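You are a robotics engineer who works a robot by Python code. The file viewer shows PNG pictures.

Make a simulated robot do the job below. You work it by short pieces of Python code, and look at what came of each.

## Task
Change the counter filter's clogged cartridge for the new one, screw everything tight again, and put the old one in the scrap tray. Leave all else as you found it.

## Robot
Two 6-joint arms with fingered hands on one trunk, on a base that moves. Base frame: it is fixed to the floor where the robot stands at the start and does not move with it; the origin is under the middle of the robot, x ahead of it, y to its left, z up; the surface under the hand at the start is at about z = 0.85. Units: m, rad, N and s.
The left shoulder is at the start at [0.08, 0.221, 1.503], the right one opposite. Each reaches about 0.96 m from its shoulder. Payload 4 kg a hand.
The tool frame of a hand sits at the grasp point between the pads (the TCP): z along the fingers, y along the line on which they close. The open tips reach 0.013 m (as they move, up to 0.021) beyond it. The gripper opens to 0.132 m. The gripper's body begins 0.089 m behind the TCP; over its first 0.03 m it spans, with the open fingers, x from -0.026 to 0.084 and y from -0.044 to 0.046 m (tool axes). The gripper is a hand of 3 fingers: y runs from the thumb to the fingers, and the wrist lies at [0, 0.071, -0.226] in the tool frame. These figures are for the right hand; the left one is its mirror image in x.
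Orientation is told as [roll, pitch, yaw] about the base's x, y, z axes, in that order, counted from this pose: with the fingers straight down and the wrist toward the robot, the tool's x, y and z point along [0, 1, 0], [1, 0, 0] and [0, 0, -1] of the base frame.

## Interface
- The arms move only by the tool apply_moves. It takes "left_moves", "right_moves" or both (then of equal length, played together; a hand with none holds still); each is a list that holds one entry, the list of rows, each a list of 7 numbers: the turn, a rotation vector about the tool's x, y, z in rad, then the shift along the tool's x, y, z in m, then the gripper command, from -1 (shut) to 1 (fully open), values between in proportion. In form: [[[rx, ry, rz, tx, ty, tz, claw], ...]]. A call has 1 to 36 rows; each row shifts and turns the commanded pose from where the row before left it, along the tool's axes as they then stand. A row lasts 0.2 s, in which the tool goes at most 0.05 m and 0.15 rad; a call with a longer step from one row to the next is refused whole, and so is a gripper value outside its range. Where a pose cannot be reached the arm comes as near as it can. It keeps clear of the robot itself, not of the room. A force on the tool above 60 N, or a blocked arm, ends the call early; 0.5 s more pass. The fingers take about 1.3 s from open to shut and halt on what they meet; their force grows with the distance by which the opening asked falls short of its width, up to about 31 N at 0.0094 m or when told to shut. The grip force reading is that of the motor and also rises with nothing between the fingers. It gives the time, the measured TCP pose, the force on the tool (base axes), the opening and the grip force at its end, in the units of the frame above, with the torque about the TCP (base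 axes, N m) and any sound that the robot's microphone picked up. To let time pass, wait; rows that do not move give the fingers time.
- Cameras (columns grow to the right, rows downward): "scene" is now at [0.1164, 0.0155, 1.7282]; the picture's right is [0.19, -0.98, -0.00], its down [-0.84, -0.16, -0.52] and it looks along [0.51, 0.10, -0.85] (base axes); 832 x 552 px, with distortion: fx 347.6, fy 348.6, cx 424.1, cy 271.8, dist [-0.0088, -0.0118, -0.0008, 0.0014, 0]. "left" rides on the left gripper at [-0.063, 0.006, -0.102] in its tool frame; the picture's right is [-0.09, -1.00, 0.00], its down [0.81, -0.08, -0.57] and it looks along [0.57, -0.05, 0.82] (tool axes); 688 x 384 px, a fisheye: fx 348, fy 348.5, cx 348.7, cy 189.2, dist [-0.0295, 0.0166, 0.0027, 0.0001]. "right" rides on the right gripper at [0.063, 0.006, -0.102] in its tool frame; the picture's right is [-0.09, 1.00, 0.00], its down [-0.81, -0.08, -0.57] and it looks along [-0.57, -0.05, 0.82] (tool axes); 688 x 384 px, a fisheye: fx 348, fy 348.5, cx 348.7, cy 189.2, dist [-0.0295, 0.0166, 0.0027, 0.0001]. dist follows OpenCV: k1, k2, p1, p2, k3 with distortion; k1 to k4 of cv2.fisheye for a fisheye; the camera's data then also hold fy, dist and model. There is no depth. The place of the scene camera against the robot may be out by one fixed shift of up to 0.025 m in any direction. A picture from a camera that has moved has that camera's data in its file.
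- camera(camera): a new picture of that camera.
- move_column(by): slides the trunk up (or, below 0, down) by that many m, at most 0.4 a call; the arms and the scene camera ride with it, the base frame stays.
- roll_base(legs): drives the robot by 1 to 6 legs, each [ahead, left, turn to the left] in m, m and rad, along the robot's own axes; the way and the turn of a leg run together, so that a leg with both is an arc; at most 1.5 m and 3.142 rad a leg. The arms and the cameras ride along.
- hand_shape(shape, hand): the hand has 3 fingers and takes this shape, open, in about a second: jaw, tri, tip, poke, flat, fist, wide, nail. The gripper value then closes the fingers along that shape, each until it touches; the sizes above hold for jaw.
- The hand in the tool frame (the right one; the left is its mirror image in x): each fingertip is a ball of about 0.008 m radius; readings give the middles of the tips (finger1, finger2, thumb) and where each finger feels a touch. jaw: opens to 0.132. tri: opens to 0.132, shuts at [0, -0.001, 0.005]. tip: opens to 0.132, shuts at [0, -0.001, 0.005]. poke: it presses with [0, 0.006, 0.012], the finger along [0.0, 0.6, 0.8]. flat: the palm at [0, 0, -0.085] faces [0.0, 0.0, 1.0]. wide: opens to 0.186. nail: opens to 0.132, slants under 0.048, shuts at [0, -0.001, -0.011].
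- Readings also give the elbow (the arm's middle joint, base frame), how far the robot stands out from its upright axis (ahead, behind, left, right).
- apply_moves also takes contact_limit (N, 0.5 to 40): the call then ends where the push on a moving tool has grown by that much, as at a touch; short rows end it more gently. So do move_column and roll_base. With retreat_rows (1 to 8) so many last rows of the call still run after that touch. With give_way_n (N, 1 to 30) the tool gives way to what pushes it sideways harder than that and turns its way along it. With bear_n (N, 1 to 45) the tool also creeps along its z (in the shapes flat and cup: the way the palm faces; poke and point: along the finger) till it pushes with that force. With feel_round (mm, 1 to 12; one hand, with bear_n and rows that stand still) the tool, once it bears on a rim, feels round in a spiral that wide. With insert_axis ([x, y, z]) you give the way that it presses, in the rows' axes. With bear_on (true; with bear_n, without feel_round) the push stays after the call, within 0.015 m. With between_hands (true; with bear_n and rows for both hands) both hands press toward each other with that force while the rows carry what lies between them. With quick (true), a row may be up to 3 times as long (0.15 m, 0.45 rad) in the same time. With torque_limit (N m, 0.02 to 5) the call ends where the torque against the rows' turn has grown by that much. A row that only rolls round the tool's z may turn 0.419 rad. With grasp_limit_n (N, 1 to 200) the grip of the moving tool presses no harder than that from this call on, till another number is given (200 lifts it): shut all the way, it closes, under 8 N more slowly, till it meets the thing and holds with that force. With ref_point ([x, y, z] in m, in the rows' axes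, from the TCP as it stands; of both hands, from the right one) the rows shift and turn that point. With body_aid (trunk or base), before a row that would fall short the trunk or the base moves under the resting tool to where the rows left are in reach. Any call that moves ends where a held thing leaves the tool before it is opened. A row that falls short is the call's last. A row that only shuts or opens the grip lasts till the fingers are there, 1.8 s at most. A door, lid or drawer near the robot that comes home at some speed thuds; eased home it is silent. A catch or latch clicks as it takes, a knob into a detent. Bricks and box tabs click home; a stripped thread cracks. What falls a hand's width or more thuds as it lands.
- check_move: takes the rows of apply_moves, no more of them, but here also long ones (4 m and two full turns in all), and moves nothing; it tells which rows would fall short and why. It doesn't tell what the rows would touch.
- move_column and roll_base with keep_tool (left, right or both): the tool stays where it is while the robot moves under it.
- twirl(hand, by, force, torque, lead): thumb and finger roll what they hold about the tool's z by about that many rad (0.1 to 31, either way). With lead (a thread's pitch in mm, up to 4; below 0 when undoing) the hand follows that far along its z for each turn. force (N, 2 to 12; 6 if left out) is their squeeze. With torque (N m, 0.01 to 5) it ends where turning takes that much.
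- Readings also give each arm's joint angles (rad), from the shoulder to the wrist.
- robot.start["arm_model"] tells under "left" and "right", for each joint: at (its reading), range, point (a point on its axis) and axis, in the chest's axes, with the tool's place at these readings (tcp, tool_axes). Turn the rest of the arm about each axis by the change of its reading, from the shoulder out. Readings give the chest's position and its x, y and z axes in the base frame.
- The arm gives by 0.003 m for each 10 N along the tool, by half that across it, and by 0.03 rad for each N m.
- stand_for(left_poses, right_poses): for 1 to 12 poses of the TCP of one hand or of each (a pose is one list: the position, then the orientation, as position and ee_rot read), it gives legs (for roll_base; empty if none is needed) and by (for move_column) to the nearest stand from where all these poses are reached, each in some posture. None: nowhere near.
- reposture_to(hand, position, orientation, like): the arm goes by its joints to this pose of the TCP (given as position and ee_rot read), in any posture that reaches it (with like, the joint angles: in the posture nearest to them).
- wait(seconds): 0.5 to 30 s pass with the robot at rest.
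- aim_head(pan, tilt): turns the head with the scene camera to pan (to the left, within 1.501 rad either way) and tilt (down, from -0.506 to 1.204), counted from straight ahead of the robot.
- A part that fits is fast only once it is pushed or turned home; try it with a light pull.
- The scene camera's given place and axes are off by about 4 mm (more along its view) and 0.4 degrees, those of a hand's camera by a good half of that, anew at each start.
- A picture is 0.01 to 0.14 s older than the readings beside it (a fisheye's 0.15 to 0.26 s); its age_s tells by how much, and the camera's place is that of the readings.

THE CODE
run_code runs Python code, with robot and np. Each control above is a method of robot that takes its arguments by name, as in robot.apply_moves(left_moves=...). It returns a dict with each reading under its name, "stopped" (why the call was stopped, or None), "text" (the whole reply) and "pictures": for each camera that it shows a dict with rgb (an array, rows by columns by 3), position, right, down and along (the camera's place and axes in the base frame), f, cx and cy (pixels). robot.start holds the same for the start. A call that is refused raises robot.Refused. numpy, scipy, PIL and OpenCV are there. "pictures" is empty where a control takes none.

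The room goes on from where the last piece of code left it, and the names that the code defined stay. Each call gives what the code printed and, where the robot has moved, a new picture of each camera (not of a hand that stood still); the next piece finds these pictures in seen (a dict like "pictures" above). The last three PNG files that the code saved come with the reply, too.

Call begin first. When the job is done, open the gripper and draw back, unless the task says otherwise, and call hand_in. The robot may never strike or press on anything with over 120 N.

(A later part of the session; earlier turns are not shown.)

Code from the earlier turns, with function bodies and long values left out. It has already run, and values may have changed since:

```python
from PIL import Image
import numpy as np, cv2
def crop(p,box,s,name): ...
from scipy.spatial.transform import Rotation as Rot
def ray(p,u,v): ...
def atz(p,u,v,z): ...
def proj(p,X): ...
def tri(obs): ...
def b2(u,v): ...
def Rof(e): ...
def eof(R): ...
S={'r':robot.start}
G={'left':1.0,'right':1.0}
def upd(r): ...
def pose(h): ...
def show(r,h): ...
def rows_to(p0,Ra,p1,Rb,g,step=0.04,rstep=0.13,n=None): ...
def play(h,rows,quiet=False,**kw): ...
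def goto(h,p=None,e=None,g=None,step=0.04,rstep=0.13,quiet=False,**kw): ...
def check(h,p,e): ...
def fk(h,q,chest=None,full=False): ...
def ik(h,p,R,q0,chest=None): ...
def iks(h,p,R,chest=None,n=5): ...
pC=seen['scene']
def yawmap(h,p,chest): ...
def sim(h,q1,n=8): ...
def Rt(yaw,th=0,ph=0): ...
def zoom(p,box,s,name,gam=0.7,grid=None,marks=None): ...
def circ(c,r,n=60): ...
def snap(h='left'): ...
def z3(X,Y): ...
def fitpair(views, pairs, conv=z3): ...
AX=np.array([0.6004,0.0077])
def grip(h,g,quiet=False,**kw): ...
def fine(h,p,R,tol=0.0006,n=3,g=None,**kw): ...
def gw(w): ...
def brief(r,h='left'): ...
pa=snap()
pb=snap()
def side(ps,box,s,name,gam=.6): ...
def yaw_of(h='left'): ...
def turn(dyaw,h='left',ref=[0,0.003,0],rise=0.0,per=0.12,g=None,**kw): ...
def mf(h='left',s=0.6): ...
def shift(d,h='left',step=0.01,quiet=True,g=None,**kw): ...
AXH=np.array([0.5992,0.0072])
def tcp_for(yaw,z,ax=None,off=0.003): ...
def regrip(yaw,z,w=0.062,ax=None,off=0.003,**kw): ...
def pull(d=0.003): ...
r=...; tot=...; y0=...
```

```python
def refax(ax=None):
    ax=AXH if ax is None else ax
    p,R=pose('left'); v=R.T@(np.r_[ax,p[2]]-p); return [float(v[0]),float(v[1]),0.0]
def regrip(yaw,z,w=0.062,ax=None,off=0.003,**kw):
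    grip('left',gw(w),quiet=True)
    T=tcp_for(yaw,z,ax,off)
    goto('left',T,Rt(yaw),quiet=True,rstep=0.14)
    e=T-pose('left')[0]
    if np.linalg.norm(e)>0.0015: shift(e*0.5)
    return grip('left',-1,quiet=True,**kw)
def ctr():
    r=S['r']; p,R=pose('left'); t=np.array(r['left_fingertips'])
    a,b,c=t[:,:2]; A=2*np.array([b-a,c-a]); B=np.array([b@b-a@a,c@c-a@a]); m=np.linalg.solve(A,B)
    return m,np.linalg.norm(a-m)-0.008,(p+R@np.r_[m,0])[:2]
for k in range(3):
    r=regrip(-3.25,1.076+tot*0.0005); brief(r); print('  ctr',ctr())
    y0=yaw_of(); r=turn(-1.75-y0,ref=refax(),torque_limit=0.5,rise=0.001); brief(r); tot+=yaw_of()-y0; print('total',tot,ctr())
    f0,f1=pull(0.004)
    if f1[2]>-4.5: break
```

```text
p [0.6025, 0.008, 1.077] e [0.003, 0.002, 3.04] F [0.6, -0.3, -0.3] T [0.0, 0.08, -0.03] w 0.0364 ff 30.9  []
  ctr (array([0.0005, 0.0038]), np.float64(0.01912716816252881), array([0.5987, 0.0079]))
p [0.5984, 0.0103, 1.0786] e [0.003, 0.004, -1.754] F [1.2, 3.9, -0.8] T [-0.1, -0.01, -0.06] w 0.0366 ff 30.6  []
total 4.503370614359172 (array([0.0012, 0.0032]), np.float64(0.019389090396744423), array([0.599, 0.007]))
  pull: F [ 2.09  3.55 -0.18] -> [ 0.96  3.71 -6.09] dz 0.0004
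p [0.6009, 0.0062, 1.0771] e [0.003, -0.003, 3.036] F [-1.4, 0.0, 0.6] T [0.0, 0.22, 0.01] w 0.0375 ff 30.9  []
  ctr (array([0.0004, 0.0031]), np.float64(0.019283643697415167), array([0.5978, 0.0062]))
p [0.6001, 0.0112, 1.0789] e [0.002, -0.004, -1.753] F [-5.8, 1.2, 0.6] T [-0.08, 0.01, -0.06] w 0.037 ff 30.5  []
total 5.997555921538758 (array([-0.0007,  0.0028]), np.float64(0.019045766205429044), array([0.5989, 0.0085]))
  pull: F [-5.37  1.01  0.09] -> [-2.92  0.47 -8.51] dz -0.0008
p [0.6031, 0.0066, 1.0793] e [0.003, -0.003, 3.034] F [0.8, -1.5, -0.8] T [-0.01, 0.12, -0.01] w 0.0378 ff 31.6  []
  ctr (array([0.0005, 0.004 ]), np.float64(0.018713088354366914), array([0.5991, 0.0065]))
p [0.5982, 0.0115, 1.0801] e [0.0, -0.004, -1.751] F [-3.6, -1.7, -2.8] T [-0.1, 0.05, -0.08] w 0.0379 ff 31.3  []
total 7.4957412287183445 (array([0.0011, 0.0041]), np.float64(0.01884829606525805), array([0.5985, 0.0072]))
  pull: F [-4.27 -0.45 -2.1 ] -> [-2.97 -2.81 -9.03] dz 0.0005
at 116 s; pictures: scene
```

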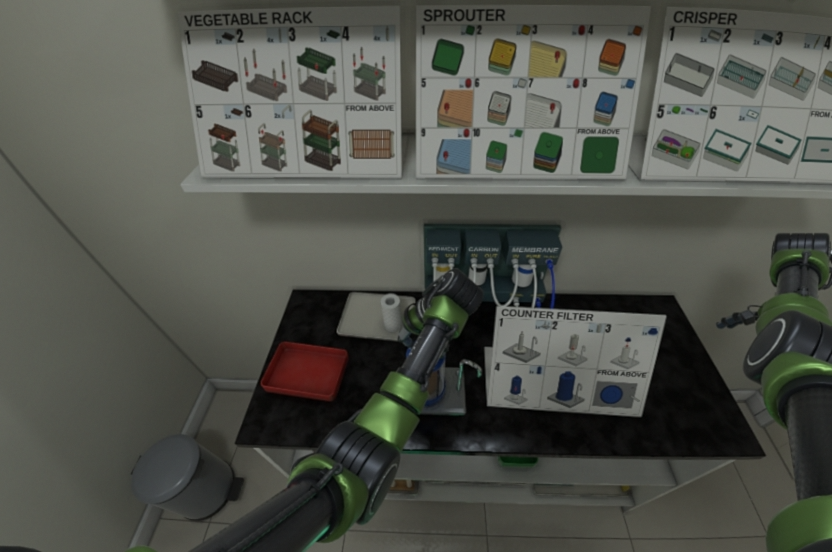

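```python
AXH=np.array([0.5988,0.0072])
for k in range(3):
    r=regrip(-3.25,1.076+tot*0.0006); brief(r); print('  ctr',ctr())
    y0=yaw_of(); r=turn(-1.75-y0,ref=refax(),torque_limit=0.5,rise=0.001); brief(r); tot+=yaw_of()-y0; print('total',tot,ctr())
    f0,f1=pull(0.004)
    if f1[2]>-4.5: break
pl=snap()
```

```text
p [0.602, 0.0078, 1.0806] e [-0.001, -0.003, 3.036] F [0.0, 0.8, 0.4] T [-0.01, 0.08, 0.08] w 0.038 ff 31.2  []
  ctr (array([0.0002, 0.0029]), np.float64(0.019189919478889986), array([0.5991, 0.0079]))
p [0.5987, 0.0105, 1.0832] e [-0.001, -0.001, -1.758] F [-1.5, 3.0, -0.6] T [-0.07, 0.01, -0.07] w 0.0378 ff 30.8  []
total 8.98492653589793 (array([0.0002, 0.0029]), np.float64(0.019189919478889986), array([0.5983, 0.0076]))
  pull: F [-2.01  3.39 -0.39] -> [-1.67  1.35 -8.05] dz 0.0004
p [0.6029, 0.0087, 1.0798] e [-0.004, -0.003, 3.036] F [1.5, -0.5, 0.5] T [0.04, 0.12, -0.03] w 0.038 ff 31.3  []
  ctr (array([0.0021, 0.0029]), np.float64(0.01933230019539823), array([0.5998, 0.0069]))
p [0.5972, 0.0108, 1.0808] e [0.008, 0.0, -1.752] F [5.1, 3.1, -1.3] T [-0.07, 0.01, -0.06] w 0.0381 ff 31.1  []
total 10.480111843077516 (array([0.0002, 0.0017]), np.float64(0.019329001551217143), array([0.597 , 0.0091]))
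  pull: F [ 5.08  2.94 -2.  ] -> [ 2.84  3.8  -7.98] dz 0.0004
p [0.6019, 0.0077, 1.0819] e [-0.001, -0.009, 3.032] F [1.1, -0.8, -0.2] T [0.04, 0.06, 0.05] w 0.037 ff 31.3  []
  ctr (array([-0.0011,  0.0052]), np.float64(0.019452157633846043), array([0.5968, 0.0094]))
p [0.5987, 0.0109, 1.0828] e [-0.005, 0.002, -1.753] F [-2.0, 6.4, 0.3] T [-0.14, 0.07, -0.09] w 0.0367 ff 31.2  []
total 11.978297150257102 (array([-0.0002,  0.004 ]), np.float64(0.01949188713922411), array([0.5978, 0.007 ]))
  pull: F [-2.57  6.32  0.2 ] -> [-1.48  2.77 -8.15] dz 0.0021
at 157 s; pictures: scene, left
```

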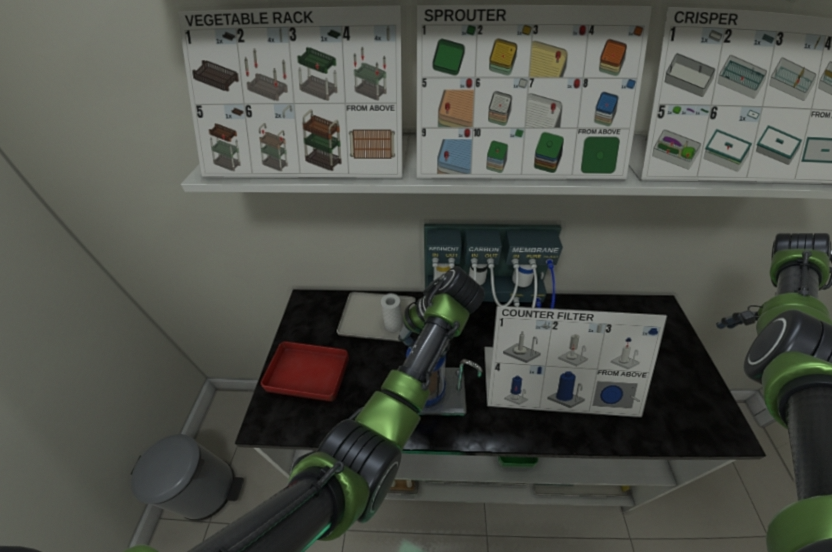

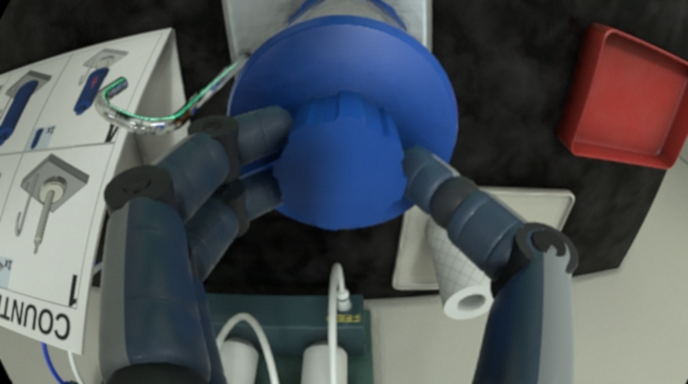

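```python
for k in range(3):
    r=regrip(-3.25,1.076+tot*0.00055); brief(r); print('  ctr',ctr())
    y0=yaw_of(); r=turn(-1.75-y0,ref=refax(),torque_limit=0.5,rise=0.001); brief(r); tot+=yaw_of()-y0; print('total',tot,ctr())
    f0,f1=pull(0.004)
    if f1[2]>-4.5: break
pl=snap()
```

```text
p [0.602, 0.0067, 1.0824] e [0.002, -0.001, 3.033] F [2.0, -0.5, -0.1] T [-0.03, 0.06, -0.01] w 0.0379 ff 31.4  []
  ctr (array([-0.001 ,  0.0054]), np.float64(0.01907822461375644), array([0.5968, 0.0083]))
p [0.5978, 0.0124, 1.0836] e [0.001, 0.001, -1.751] F [-0.2, 7.9, -1.2] T [-0.01, 0.02, -0.04] w 0.0377 ff 30.6  []
total 13.47748245743669 (array([-0.0007,  0.0037]), np.float64(0.019402245833012664), array([0.5964, 0.0089]))
  pull: F [ 0.67  6.38 -1.08] -> [ 2.36  4.03 -9.08] dz 0.0004
p [0.6014, 0.0065, 1.0822] e [-0.001, -0.005, 3.035] F [0.1, 0.7, -0.1] T [-0.01, 0.1, 0.0] w 0.0373 ff 30.9  []
  ctr (array([-0.0005,  0.0045]), np.float64(0.019353306947901452), array([0.5969, 0.0075]))
p [0.5981, 0.01, 1.0826] e [-0.004, 0.001, -1.753] F [-3.5, 5.9, -0.5] T [-0.05, 0.04, -0.07] w 0.0373 ff 31.4  []
total 14.972667764616276 (array([-0.0001,  0.0031]), np.float64(0.018949415985225093), array([0.5974, 0.0069]))
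  pull: F [-4.39  6.19  0.57] -> [-1.25  2.77 -8.36] dz 0.0006
p [0.6013, 0.0057, 1.0846] e [0.004, -0.002, 3.036] F [-1.1, -0.2, 0.4] T [0.03, 0.08, 0.02] w 0.0372 ff 28.7  []
  ctr (array([-0.002 ,  0.0027]), np.float64(0.019468995918210164), array([0.5989, 0.008 ]))
p [0.6017, 0.01, 1.0844] e [0.004, 0.001, -1.757] F [1.9, -1.3, 0.1] T [-0.13, 0.01, -0.03] w 0.037 ff 30.8  []
total 16.462853071795863 (array([-0.002 ,  0.0027]), np.float64(0.019468995918210164), array([0.5992, 0.0078]))
  pull: F [ 1.85 -1.76 -0.01] -> [-0.4  -3.1  -9.58] dz 0.0005
at 199 s; pictures: scene
```

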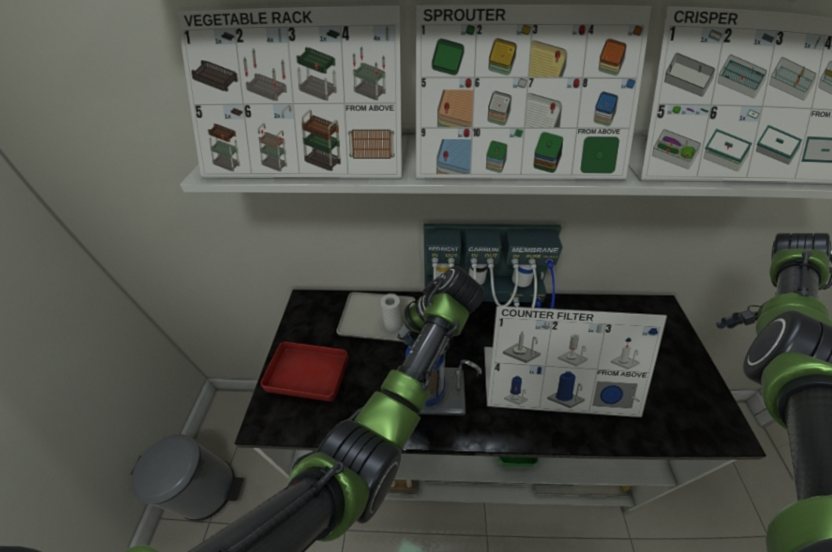

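```python
def RtR(yaw,th=0): return Rof([0,0,yaw])@Rot.from_rotvec([0,-th,0]).as_matrix()
tg=np.array([0.15,-0.60,1.12]); e=[0,0,1.3]
qs=iks('right',tg,Rof(e),n=8); print(qs)
q=[q for q in qs if q[5]<0][0]; sim('right',q)
print(iks('right',np.array([0.44,-0.13,0.99]),RtR(2.25,0.7),n=8))
```

```text
[array([ 1.2899, -0.0803,  0.    ,  2.1926, -0.345 , -1.4946, -2.6736]), array([ 1.2904, -0.0804,  0.    ,  2.1926,  2.7968,  1.4942,  0.4677])]
0.0 tcp [ 0.526  -0.6838  1.1639] wrist [ 0.5969 -0.6846  1.3894] elbow [ 0.3433 -0.4588  1.4452] z [-0.0008  0.0037 -1.    ]
0.14 tcp [ 0.4974 -0.7005  1.1285] wrist [ 0.5416 -0.707   1.3607] elbow [ 0.3046 -0.459   1.3876] z [ 0.1112  0.0795 -0.9906]
0.29 tcp [ 0.4555 -0.7074  1.1024] wrist [ 0.4787 -0.7145  1.3376] elbow [ 0.2617 -0.4475  1.3355] z [ 0.1851  0.135  -0.9734]
0.43 tcp [ 0.4029 -0.7039  1.0854] wrist [ 0.4117 -0.7064  1.3216] elbow [ 0.2176 -0.4239  1.2905] z [ 0.2189  0.1675 -0.9613]
0.57 tcp [ 0.3427 -0.6903  1.0774] wrist [ 0.3439 -0.6828  1.3137] elbow [ 0.1751 -0.389   1.2537] z [ 0.2139  0.1732 -0.9614]
0.71 tcp [ 0.2783 -0.6675  1.0794] wrist [ 0.2789 -0.6446  1.3147] elbow [ 0.1369 -0.3439  1.2263] z [ 0.1735  0.1481 -0.9737]
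0.86 tcp [ 0.2131 -0.6369  1.0929] wrist [ 0.2198 -0.5935  1.3253] elbow [ 0.1053 -0.2905  1.2091] z [ 0.1012  0.0898 -0.9908]
1.0 tcp [ 0.15 -0.6   1.12] wrist [ 0.169  -0.5319  1.3456] elbow [ 0.0822 -0.2312  1.2025] z [-0.  0. -1.]
[array([-0.2762, -0.4472,  0.    ,  1.9463, -0.6426, -0.7289, -1.3962])]
at 199 s; pictures: none, as the robot has not moved
```

```python
r=upd(robot.reposture_to(hand='right',position=tg.tolist(),orientation=e,like=q.tolist())); show(r,'right')
r=goto('right',[0.36,-0.36,1.08],RtR(2.0,0.2))
r=goto('right',[0.44,-0.14,0.98],RtR(2.25,0.7))
pr=snap('right'); zoom(pr,(170,0,520,384),3,'a.png',marks=[circ([*AX,1.085],0.0215),circ([*AX,1.0127],0.03),circ([*AX,0.89],0.0545)])
brief(S['r']); print(S['r']['chest position'])
```

```text
position [0.1522, -0.6, 1.1192] | ee_rot [0.002, -0.002, 1.299] | force [0.7, -0.5, 0.6] | wrist_torque [0.0, -0.02, 0.01] | width 0.1319 | finger_force 0.1 | joint angles [1.3, -0.079, 0.0, 2.19, -0.337, -1.494, -2.681] | stopped: None
position [0.3601, -0.36, 1.0779] | ee_rot [-0.194, 0.0, 2.003] | force [-0.7, -0.4, -0.6] | wrist_torque [-0.01, -0.01, -0.02] | width 0.1319 | finger_force 0.0 | joint angles [0.419, -0.393, 0.0, 2.314, -0.335, -1.276, -2.358] | stopped: None
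   > right joints allow a turn about the tool's z of: [1.047, -0.349]
position [0.4407, -0.1381, 0.9819] | ee_rot [-0.702, 0.004, 2.251] | force [0.7, 0.7, 0.2] | wrist_torque [0.0, -0.03, 0.0] | width 0.1319 | finger_force 0.1 | joint angles [-0.236, -0.457, 0.0, 1.927, -0.635, -0.674, -1.414] | stopped: None
   > right joints allow a turn about the tool's z of: [5.411, -0.524]
p [0.6018, 0.0099, 1.0845] e [0.001, -0.003, -1.753] F [0.2, -0.2, 0.0] T [-0.1, 0.04, -0.02] w 0.0369 ff 30.8  []
[0.0026, -0.0002, 1.5796]
at 208 s; pictures: scene, right, a.png
```

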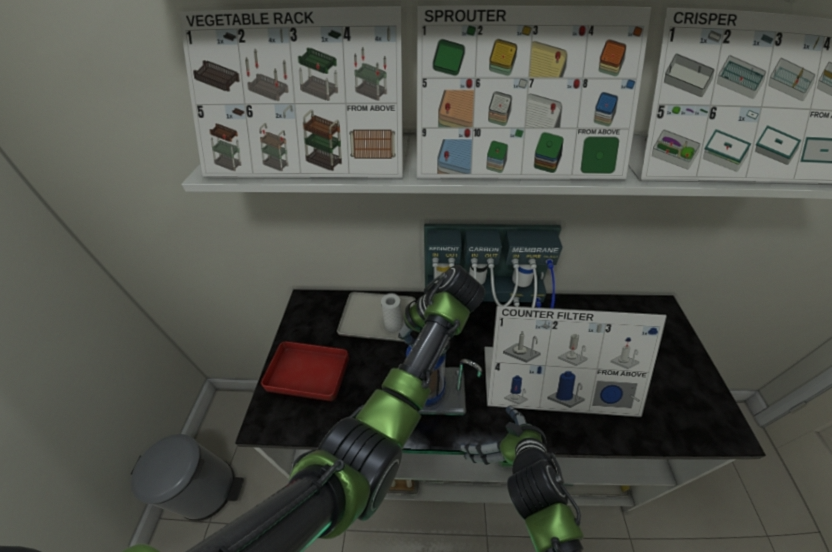

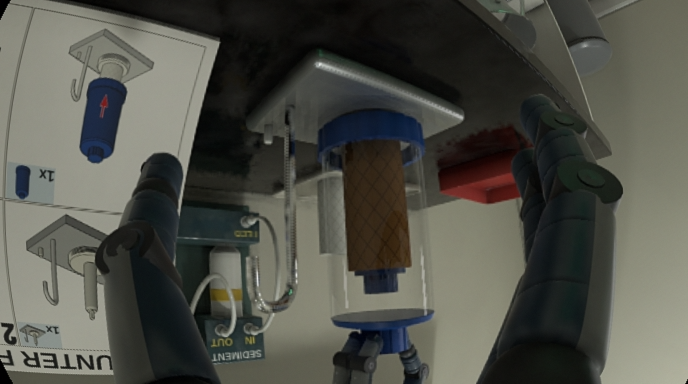

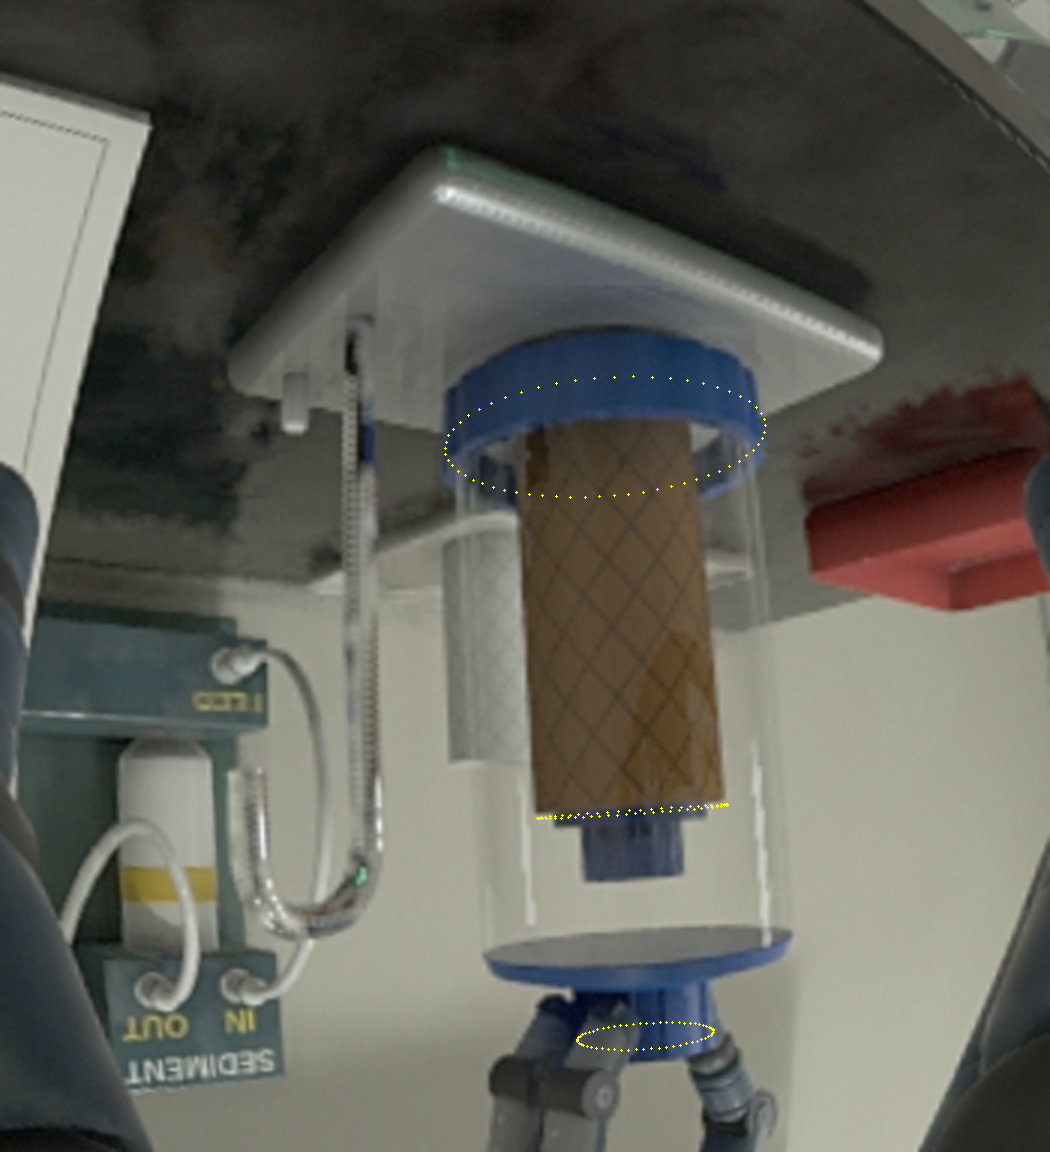

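```python
for k in range(3):
    r=regrip(-3.25,1.076+tot*0.00058); brief(r); print('  ctr',ctr())
    y0=yaw_of(); r=turn(-1.75-y0,ref=refax(),torque_limit=0.5,rise=0.001); brief(r); tot+=yaw_of()-y0; print('total',tot,ctr())
    f0,f1=pull(0.004)
    if f1[2]>-4.5: break
pr=snap('right'); zoom(pr,(170,0,520,384),3,'a.png',marks=[circ([*AX,1.085],0.0215),circ([*AX,1.0127],0.03),circ([*AX,0.89],0.0545)])
```

```text
p [0.6003, 0.0048, 1.0835] e [0.007, -0.002, 3.036] F [1.9, 0.2, -0.6] T [0.01, 0.05, 0.02] w 0.036 ff 30.5  []
  ctr (array([-0.003 ,  0.0028]), np.float64(0.019052253441023455), array([0.5978, 0.008 ]))
p [0.6012, 0.0107, 1.0842] e [0.0, -0.001, -1.754] F [-3.5, 3.1, -2.4] T [-0.05, -0.01, -0.04] w 0.0357 ff 31.0  []
total 17.95603837897545 (array([-0.003 ,  0.0028]), np.float64(0.019052253441023455), array([0.5978, 0.0085]))
  pull: F [-4.07  2.53 -2.22] -> [ -2.32   1.51 -10.81] dz 0.0005
p [0.6012, 0.0068, 1.0876] e [-0.002, -0.002, 3.036] F [-0.7, 0.4, 0.5] T [0.04, 0.15, -0.03] w 0.0368 ff 31.7  []
  ctr (array([-0.0015,  0.0033]), np.float64(0.01924308080992088), array([0.5981, 0.0087]))
p [0.5997, 0.0089, 1.0894] e [0.006, 0.002, -1.751] F [-1.0, -0.6, 0.7] T [0.04, 0.02, -0.02] w 0.0369 ff 31.1  []
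total 19.452223686155037 (array([-0.0016,  0.0027]), np.float64(0.01863512154292329), array([0.5977, 0.0065]))
  pull: F [-0.11 -0.08 -0.15] -> [-0.14 -0.06 -2.49] dz 0.0034
at 236 s; pictures: scene, left, a.png
```

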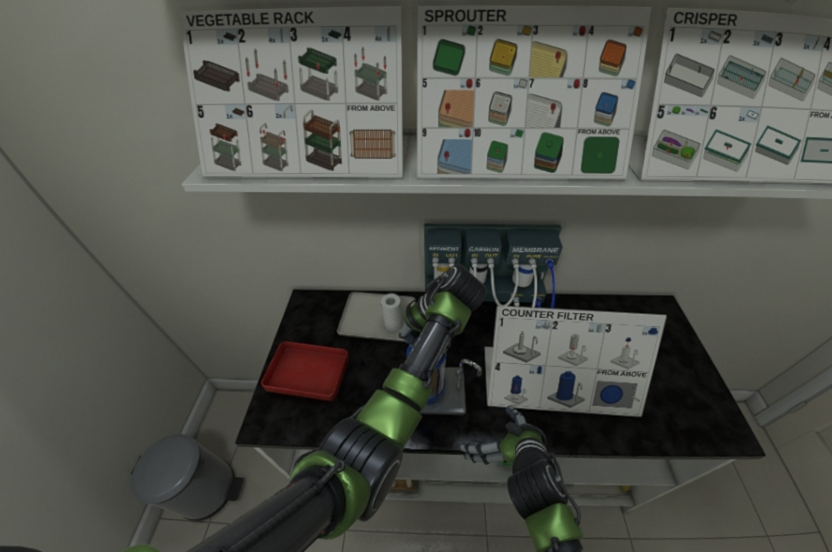

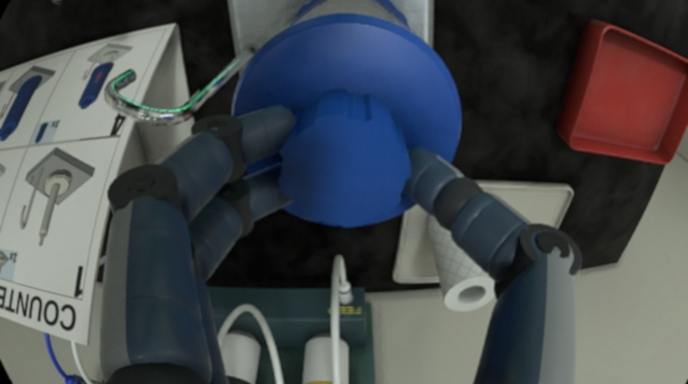

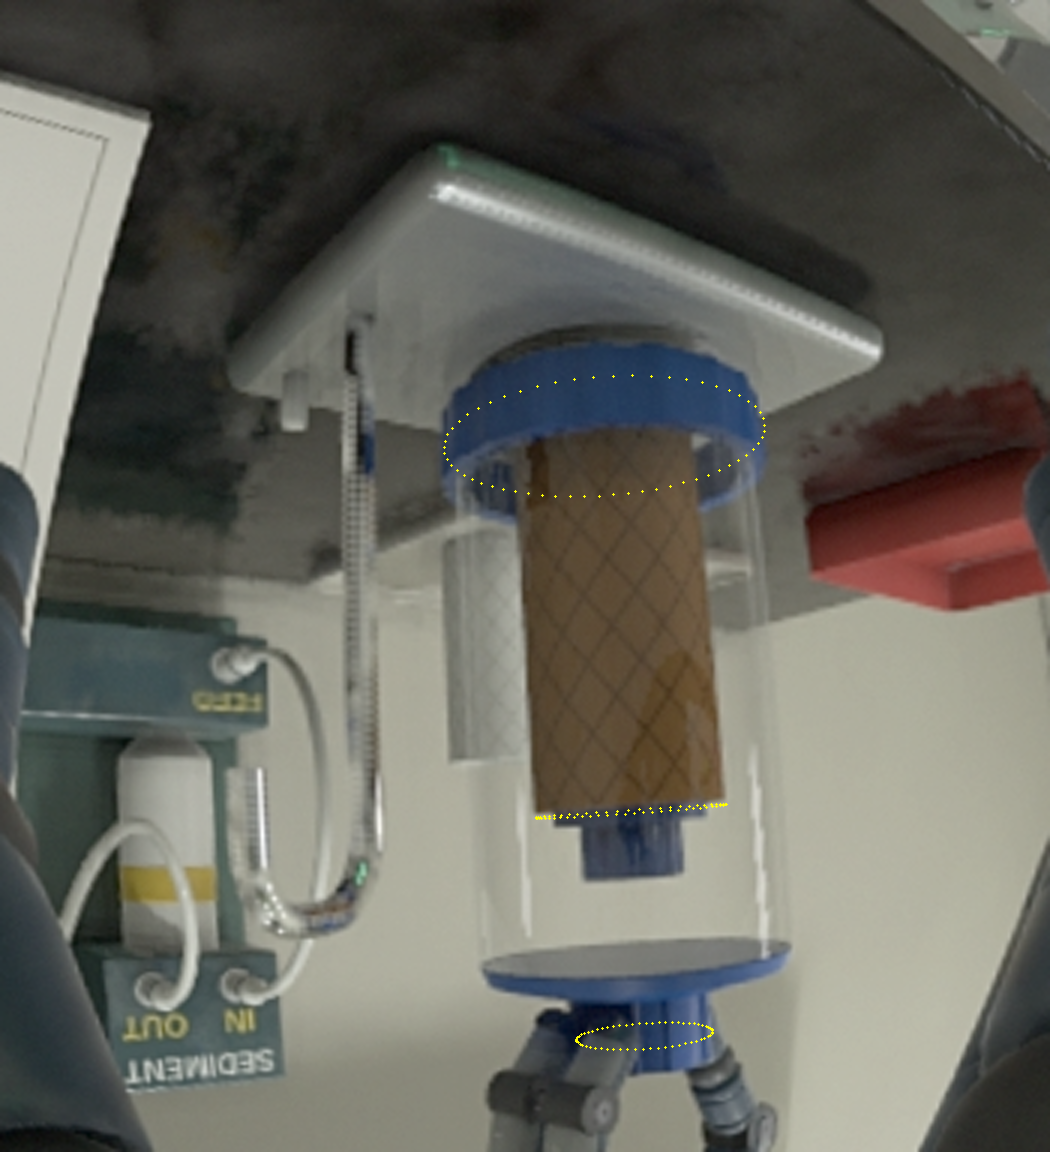

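```python
pHfree=snap('left'); pRfree=pr; poseHfree=pose('left')
for n,uv,z in [('red FR',(332,401),.85),('red FR rim',(332,395),.89),('red FL rim',(261,386),.89),('red BR rim',(349,348),.89),('red BL rim',(279,341),.89),('edge',(330,446),.85),('plateFL',(398,413),.85),('tray FL',(337,335),.86),('tray FR',(410,340),.86)]:
    print(n,atz(pC,*uv,z))
for y in (-2.3,-2.5,-2.7,-2.9):
    print(y,ik('left',np.r_[AXH,1.275],Rt(y),S['r']['left_joint angles']),ik('left',np.array([.52,.185,1.275]),Rt(y),S['r']['left_joint angles']),ik('left',np.array([.52,.185,1.06]),Rt(y),S['r']['left_joint angles']))
r=shift([0,0,0.03],step=0.005,contact_limit=8); brief(r)
r=turn(-0.75,ref=refax()); brief(r); print(ctr())
```

```text
red FR [0.5621 0.2659 0.85  ]
red FR rim [0.5618 0.2582 0.89  ]
red FL rim [0.5872 0.4665 0.89  ]
red BR rim [0.7128 0.2329 0.89  ]
red BL rim [0.7372 0.4579 0.89  ]
edge [0.44   0.2492 0.85  ]
plateFL [0.5282 0.0738 0.85  ]
tray FL [0.7802 0.2873 0.86  ]
tray FR [0.7615 0.0463 0.86  ]
-2.3 (array([-0.512 ,  0.6568,  0.    ,  1.6259, -0.7516, -1.9788, -2.2061]), 5.115789960420401e-09) (array([-0.2199,  0.3681,  0.    ,  2.141 , -0.6717, -2.0071, -2.5331]), 0.005172645255480186) (array([-0.2204,  0.0813,  0.    ,  1.8242, -0.5959, -1.5279, -2.1708]), 4.3199476979910515e-10)
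-2.5 (array([-0.5037,  0.6276,  0.    ,  1.6817, -0.6652, -1.8973, -2.3509]), 1.3500646803402412e-10) (array([-0.1992,  0.3559,  0.    ,  2.1784, -0.5452, -1.9668, -2.6629]), 1.4745060313198759e-09) (array([-0.1998,  0.0516,  0.    ,  1.8596, -0.5051, -1.4234, -2.3516]), 2.308901675304734e-08)
-2.7 (array([-0.49  ,  0.6016,  0.    ,  1.7309, -0.5613, -1.826 , -2.4979]), 1.343217812488397e-09) (array([-0.1721,  0.3381,  0.    ,  2.209 , -0.4042, -1.9195, -2.7913]), 1.4419584481998265e-10) (array([-0.1726,  0.0272,  0.    ,  1.8878, -0.3903, -1.3338, -2.5495]), 7.218322962017635e-11)
-2.9 (array([-0.4713,  0.5799,  0.    ,  1.7718, -0.442 , -1.7671, -2.648 ]), 2.874563508130896e-08) (array([-0.1394,  0.3254,  0.    ,  2.2307, -0.2536, -1.8861, -2.9235]), 2.3425043374567877e-09) (array([-0.14  ,  0.0097,  0.    ,  1.9076, -0.253 , -1.2664, -2.7656]), 4.126358155567903e-11)
p [0.5991, 0.0096, 1.1176] e [0.006, 0.004, -1.751] F [0.3, 0.2, -2.8] T [0.0, -0.04, 0.0] w 0.0367 ff 31.0  []
p [0.6019, 0.0095, 1.1198] e [0.001, 0.002, -2.5] F [-0.4, -0.3, -2.5] T [0.01, 0.02, -0.01] w 0.0366 ff 30.9  []
(array([-0.0016,  0.0027]), np.float64(0.01863512154292329), array([0.5988, 0.0091]))
at 241 s; pictures: scene, left
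```

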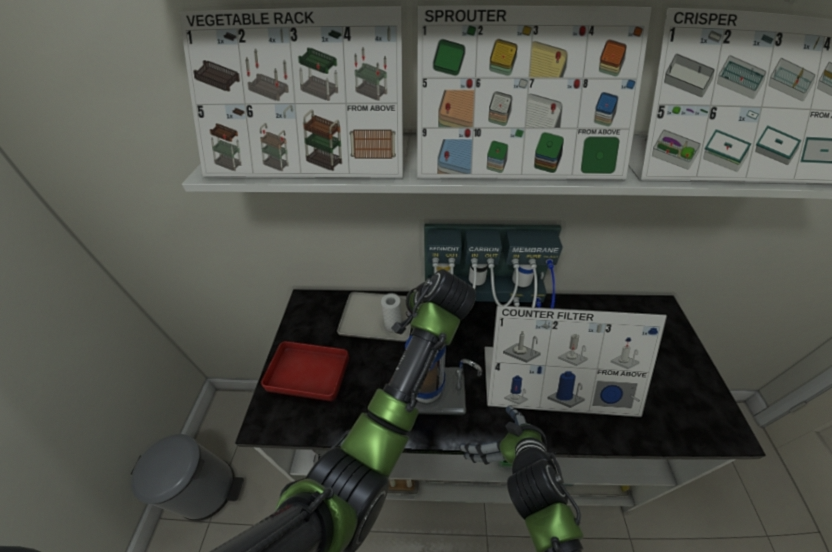

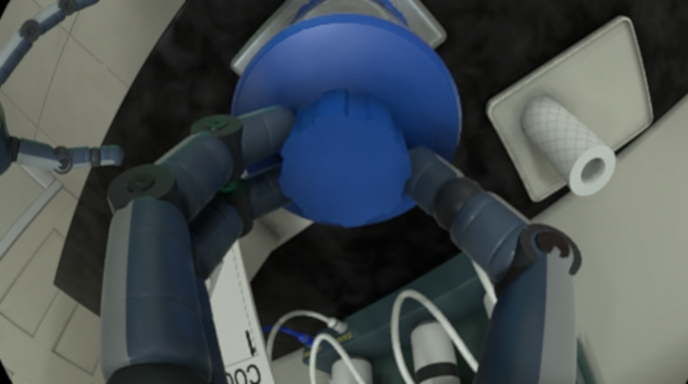

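```python
pR_lift0=snap('right'); poseH0=pose('left')
r=shift([0,0,0.155],step=0.015,contact_limit=5); brief(r)
pr=snap('right'); zoom(pr,(170,0,520,384),3,'a.png')
```

```text
p [0.5992, 0.0093, 1.2719] e [0.001, 0.002, -2.5] F [0.4, 0.3, -1.0] T [0.0, -0.01, 0.02] w 0.0366 ff 30.2  []
at 248 s; pictures: scene, left, a.png
```

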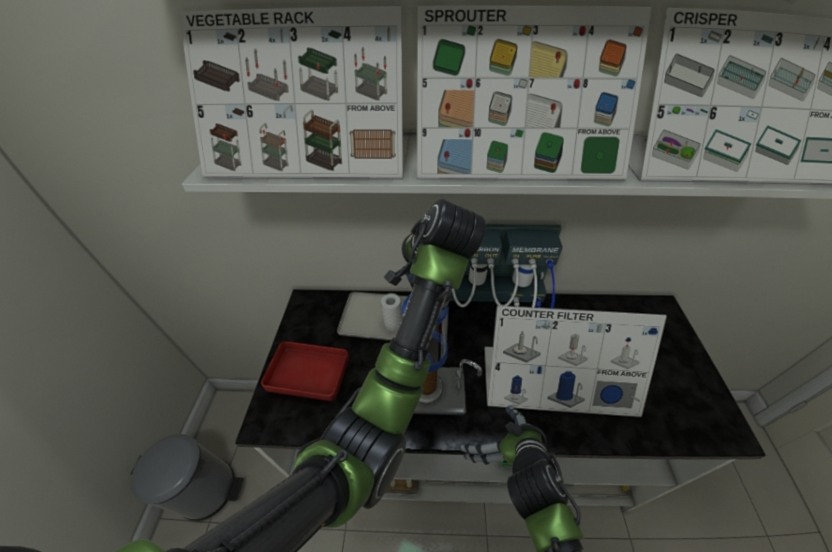

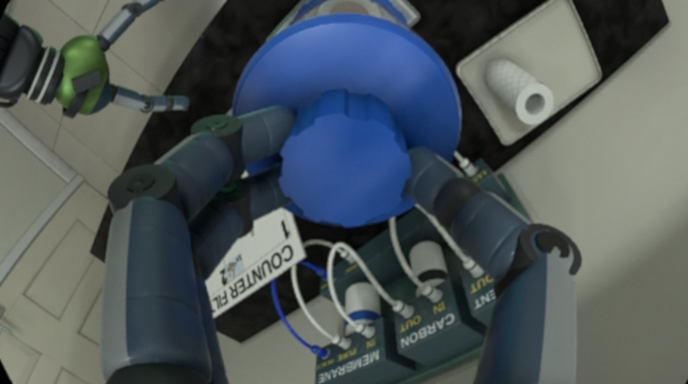

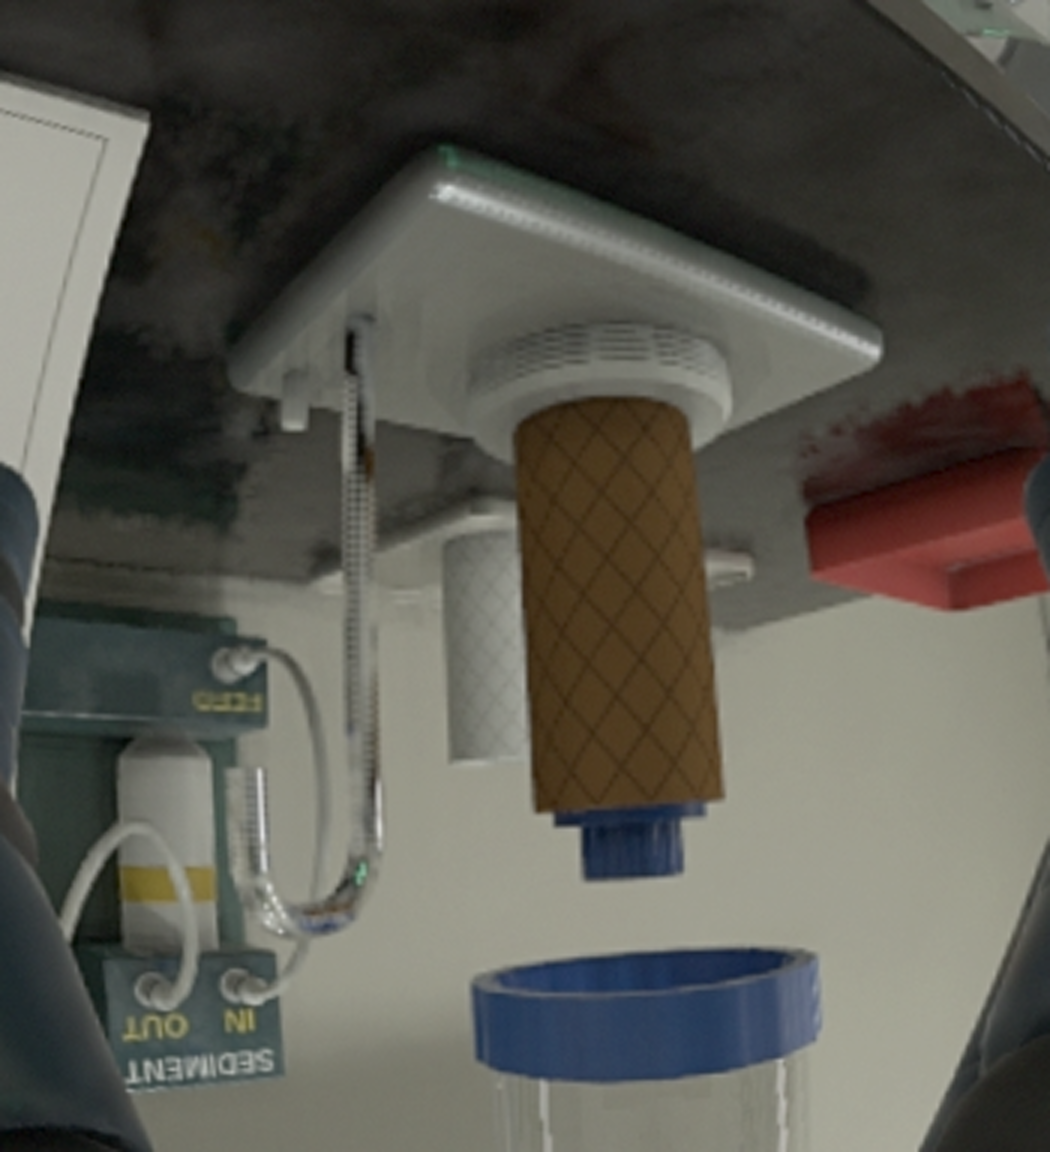

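```python
pR_nut0=pr
r=goto('left',[0.53,0.177,1.27],Rt(-2.55),step=0.02,quiet=True); brief(r)
r=goto('left',[0.53,0.177,1.09],Rt(-2.5),step=0.02,quiet=True); brief(r); print(mf())
r=shift([0,0,-0.04],step=0.002,contact_limit=3); brief(r); print(mf())
pr=snap('right'); zoom(pr,(300,0,650,384),3,'a.png')
```

```text
p [0.5319, 0.1755, 1.2739] e [-0.004, -0.004, -2.55] F [-0.1, -1.0, -2.0] T [0.0, 0.0, 0.01] w 0.0366 ff 31.1  []
p [0.5319, 0.1797, 1.0883] e [0.009, 0.003, -2.5] F [0.5, 0.1, -2.1] T [-0.04, -0.01, -0.01] w 0.037 ff 31.0  []
[ 0.12  0.1  -2.51]
position [0.532, 0.1774, 1.0562] | ee_rot [0.009, 0.003, -2.5] | force [-0.4, -0.3, -2.5] | wrist_torque [0.02, -0.01, -0.05] | width 0.037 | finger_force 31.2 | touch [[-0.0097, 0.023, 0.0043], [0.0091, 0.0219, 0.0056], [-0.0014, -0.0192, 0.003]] | joint angles [-0.215, 0.072, 0.0, 1.831, -0.511, -1.412, -2.328] | stopped: stopped in row 18 (left hand): the force on the tool changed by as much as was asked; the commanded pose now lies on the row's line, as far along as the tool got
   > left joints allow a turn about the tool's z of: [0.524, -1.047]
   > stopped in row 18 (left hand): the force on the tool changed by as much as was asked; the commanded pose now lies on the row's line, as far along as the tool got
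p [0.532, 0.1774, 1.0562] e [0.009, 0.003, -2.5] F [-0.4, -0.3, -2.5] T [0.02, -0.01, -0.05] w 0.037 ff 31.2 stopped in row 18 (left hand): the force on the tool changed by as much as was asked; the commanded pose now lies on the row's line, as far along as the tool got []
[ 0.4  -0.12 -2.22]
at 259 s; pictures: scene, left, a.png
```

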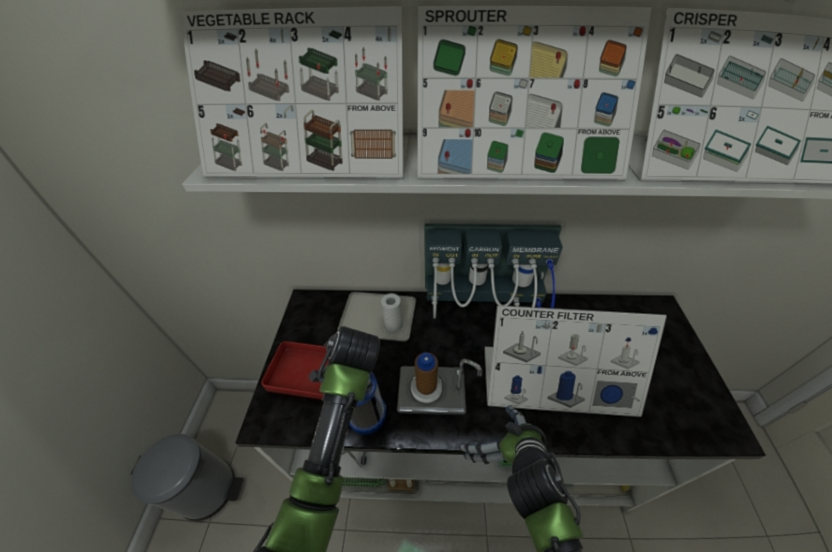

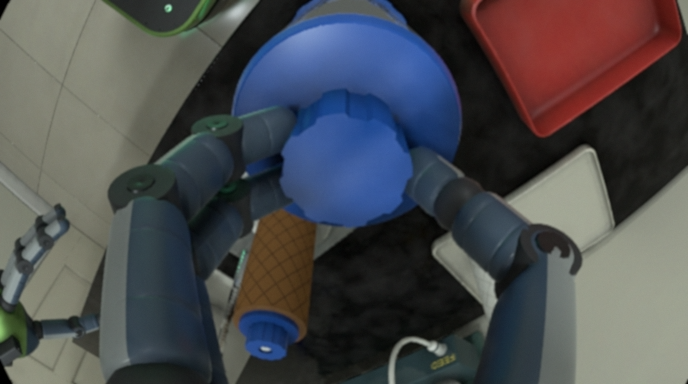

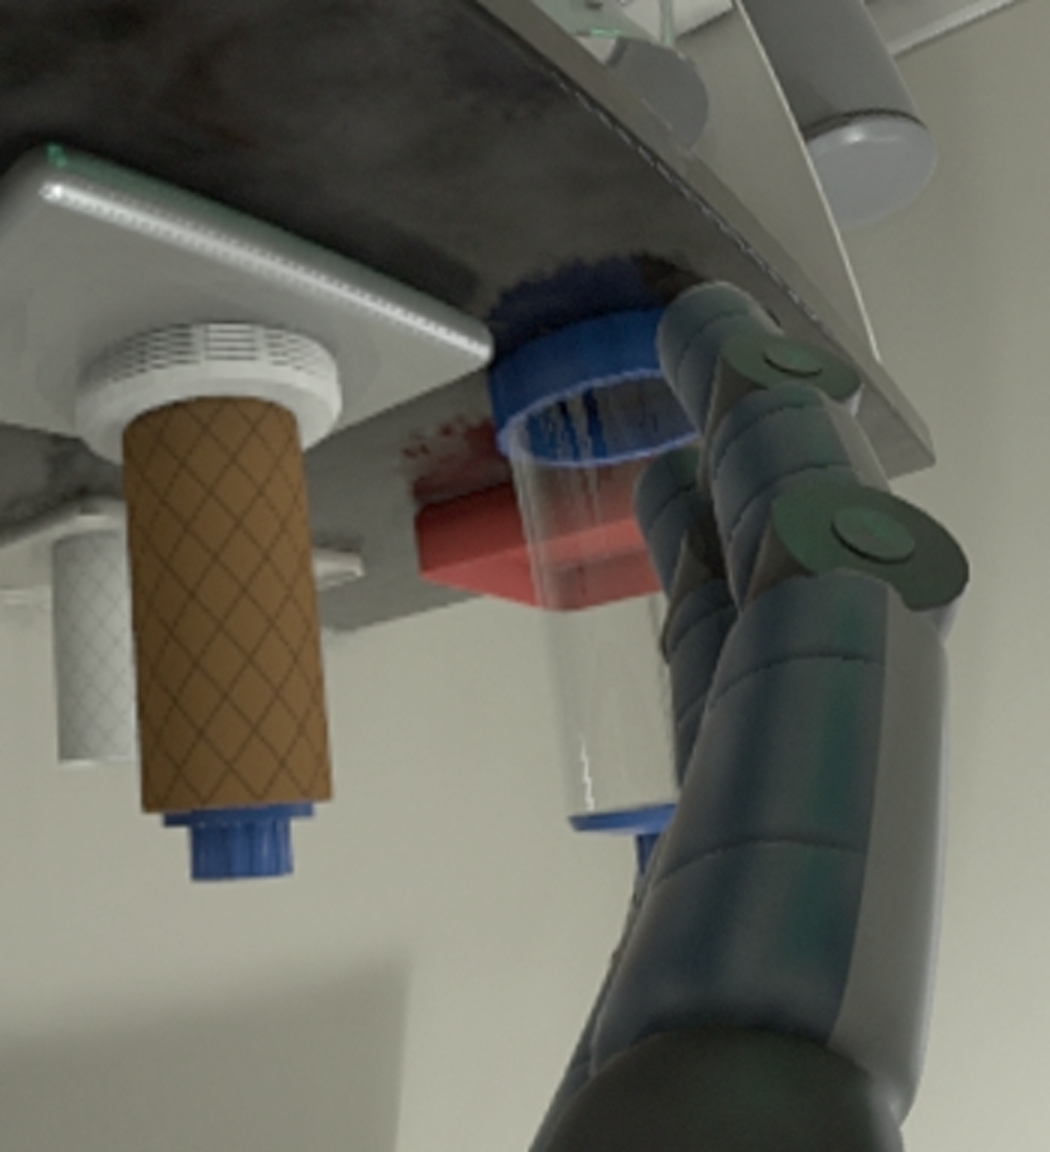

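```python
for i in range(3):
    r=shift([0,0,-0.001]); f=mf(); print(pose('left')[0],f)
    if f[2]>-0.8: break
HPOS=ctr()[2]; HPOSE=pose('left'); print(HPOS)
r=grip('left',gw(0.065),quiet=True); brief(r)
r=shift([0,0,0.06],step=0.015); brief(r)
```

```text
[0.5319 0.1783 1.057 ] [ 0.5  -0.61  0.78]
[0.529  0.1781]
p [0.5305, 0.1774, 1.0554] e [0.009, 0.005, -2.5] F [-0.5, -0.6, -0.7] T [0.0, 0.0, -0.03] w 0.0647 ff 0.1  []
p [0.5313, 0.1767, 1.117] e [0.011, 0.005, -2.5] F [-0.1, -0.4, -0.8] T [0.0, -0.01, 0.01] w 0.0647 ff 0.0  []
at 263 s; pictures: scene, left
```

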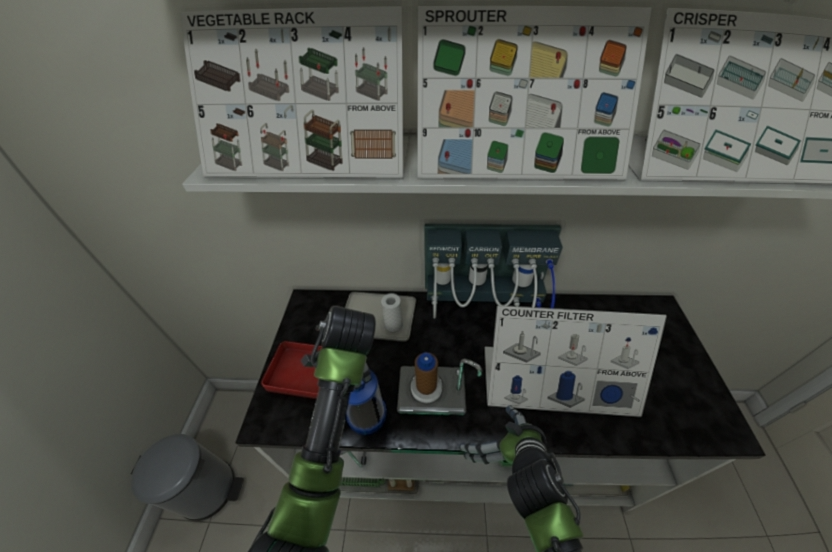

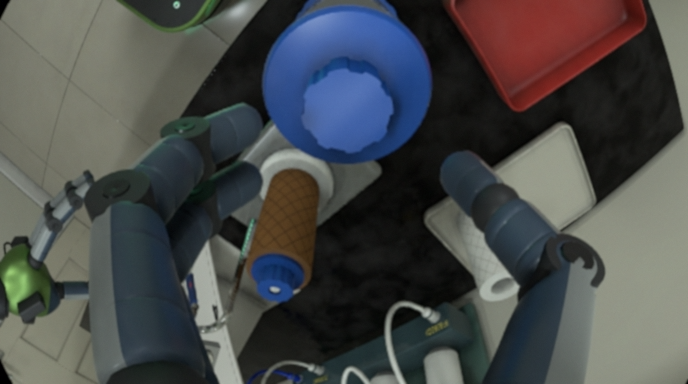

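```python
r=goto('left',[0.56,0.10,1.13],Rt(-2.8),quiet=True)
T=tcp_for(-3.2,1.07)
r=goto('left',T,Rt(-3.2),g=gw(0.052),quiet=True); brief(r)
pl=snap()
zoom(pl,(220,0,470,260),4,'a.png',marks=[circ([*AXH,1.0355],0.0155),circ([*AXH,1.0127],0.03),circ([*AXH,1.0177],0.0235)])
```

```text
p [0.5997, 0.0083, 1.0708] e [0.005, 0.006, 3.086] F [0.4, 0.4, -0.3] T [0.01, -0.04, -0.01] w 0.0518 ff 0.1  []
at 266 s; pictures: scene, left, a.png
```

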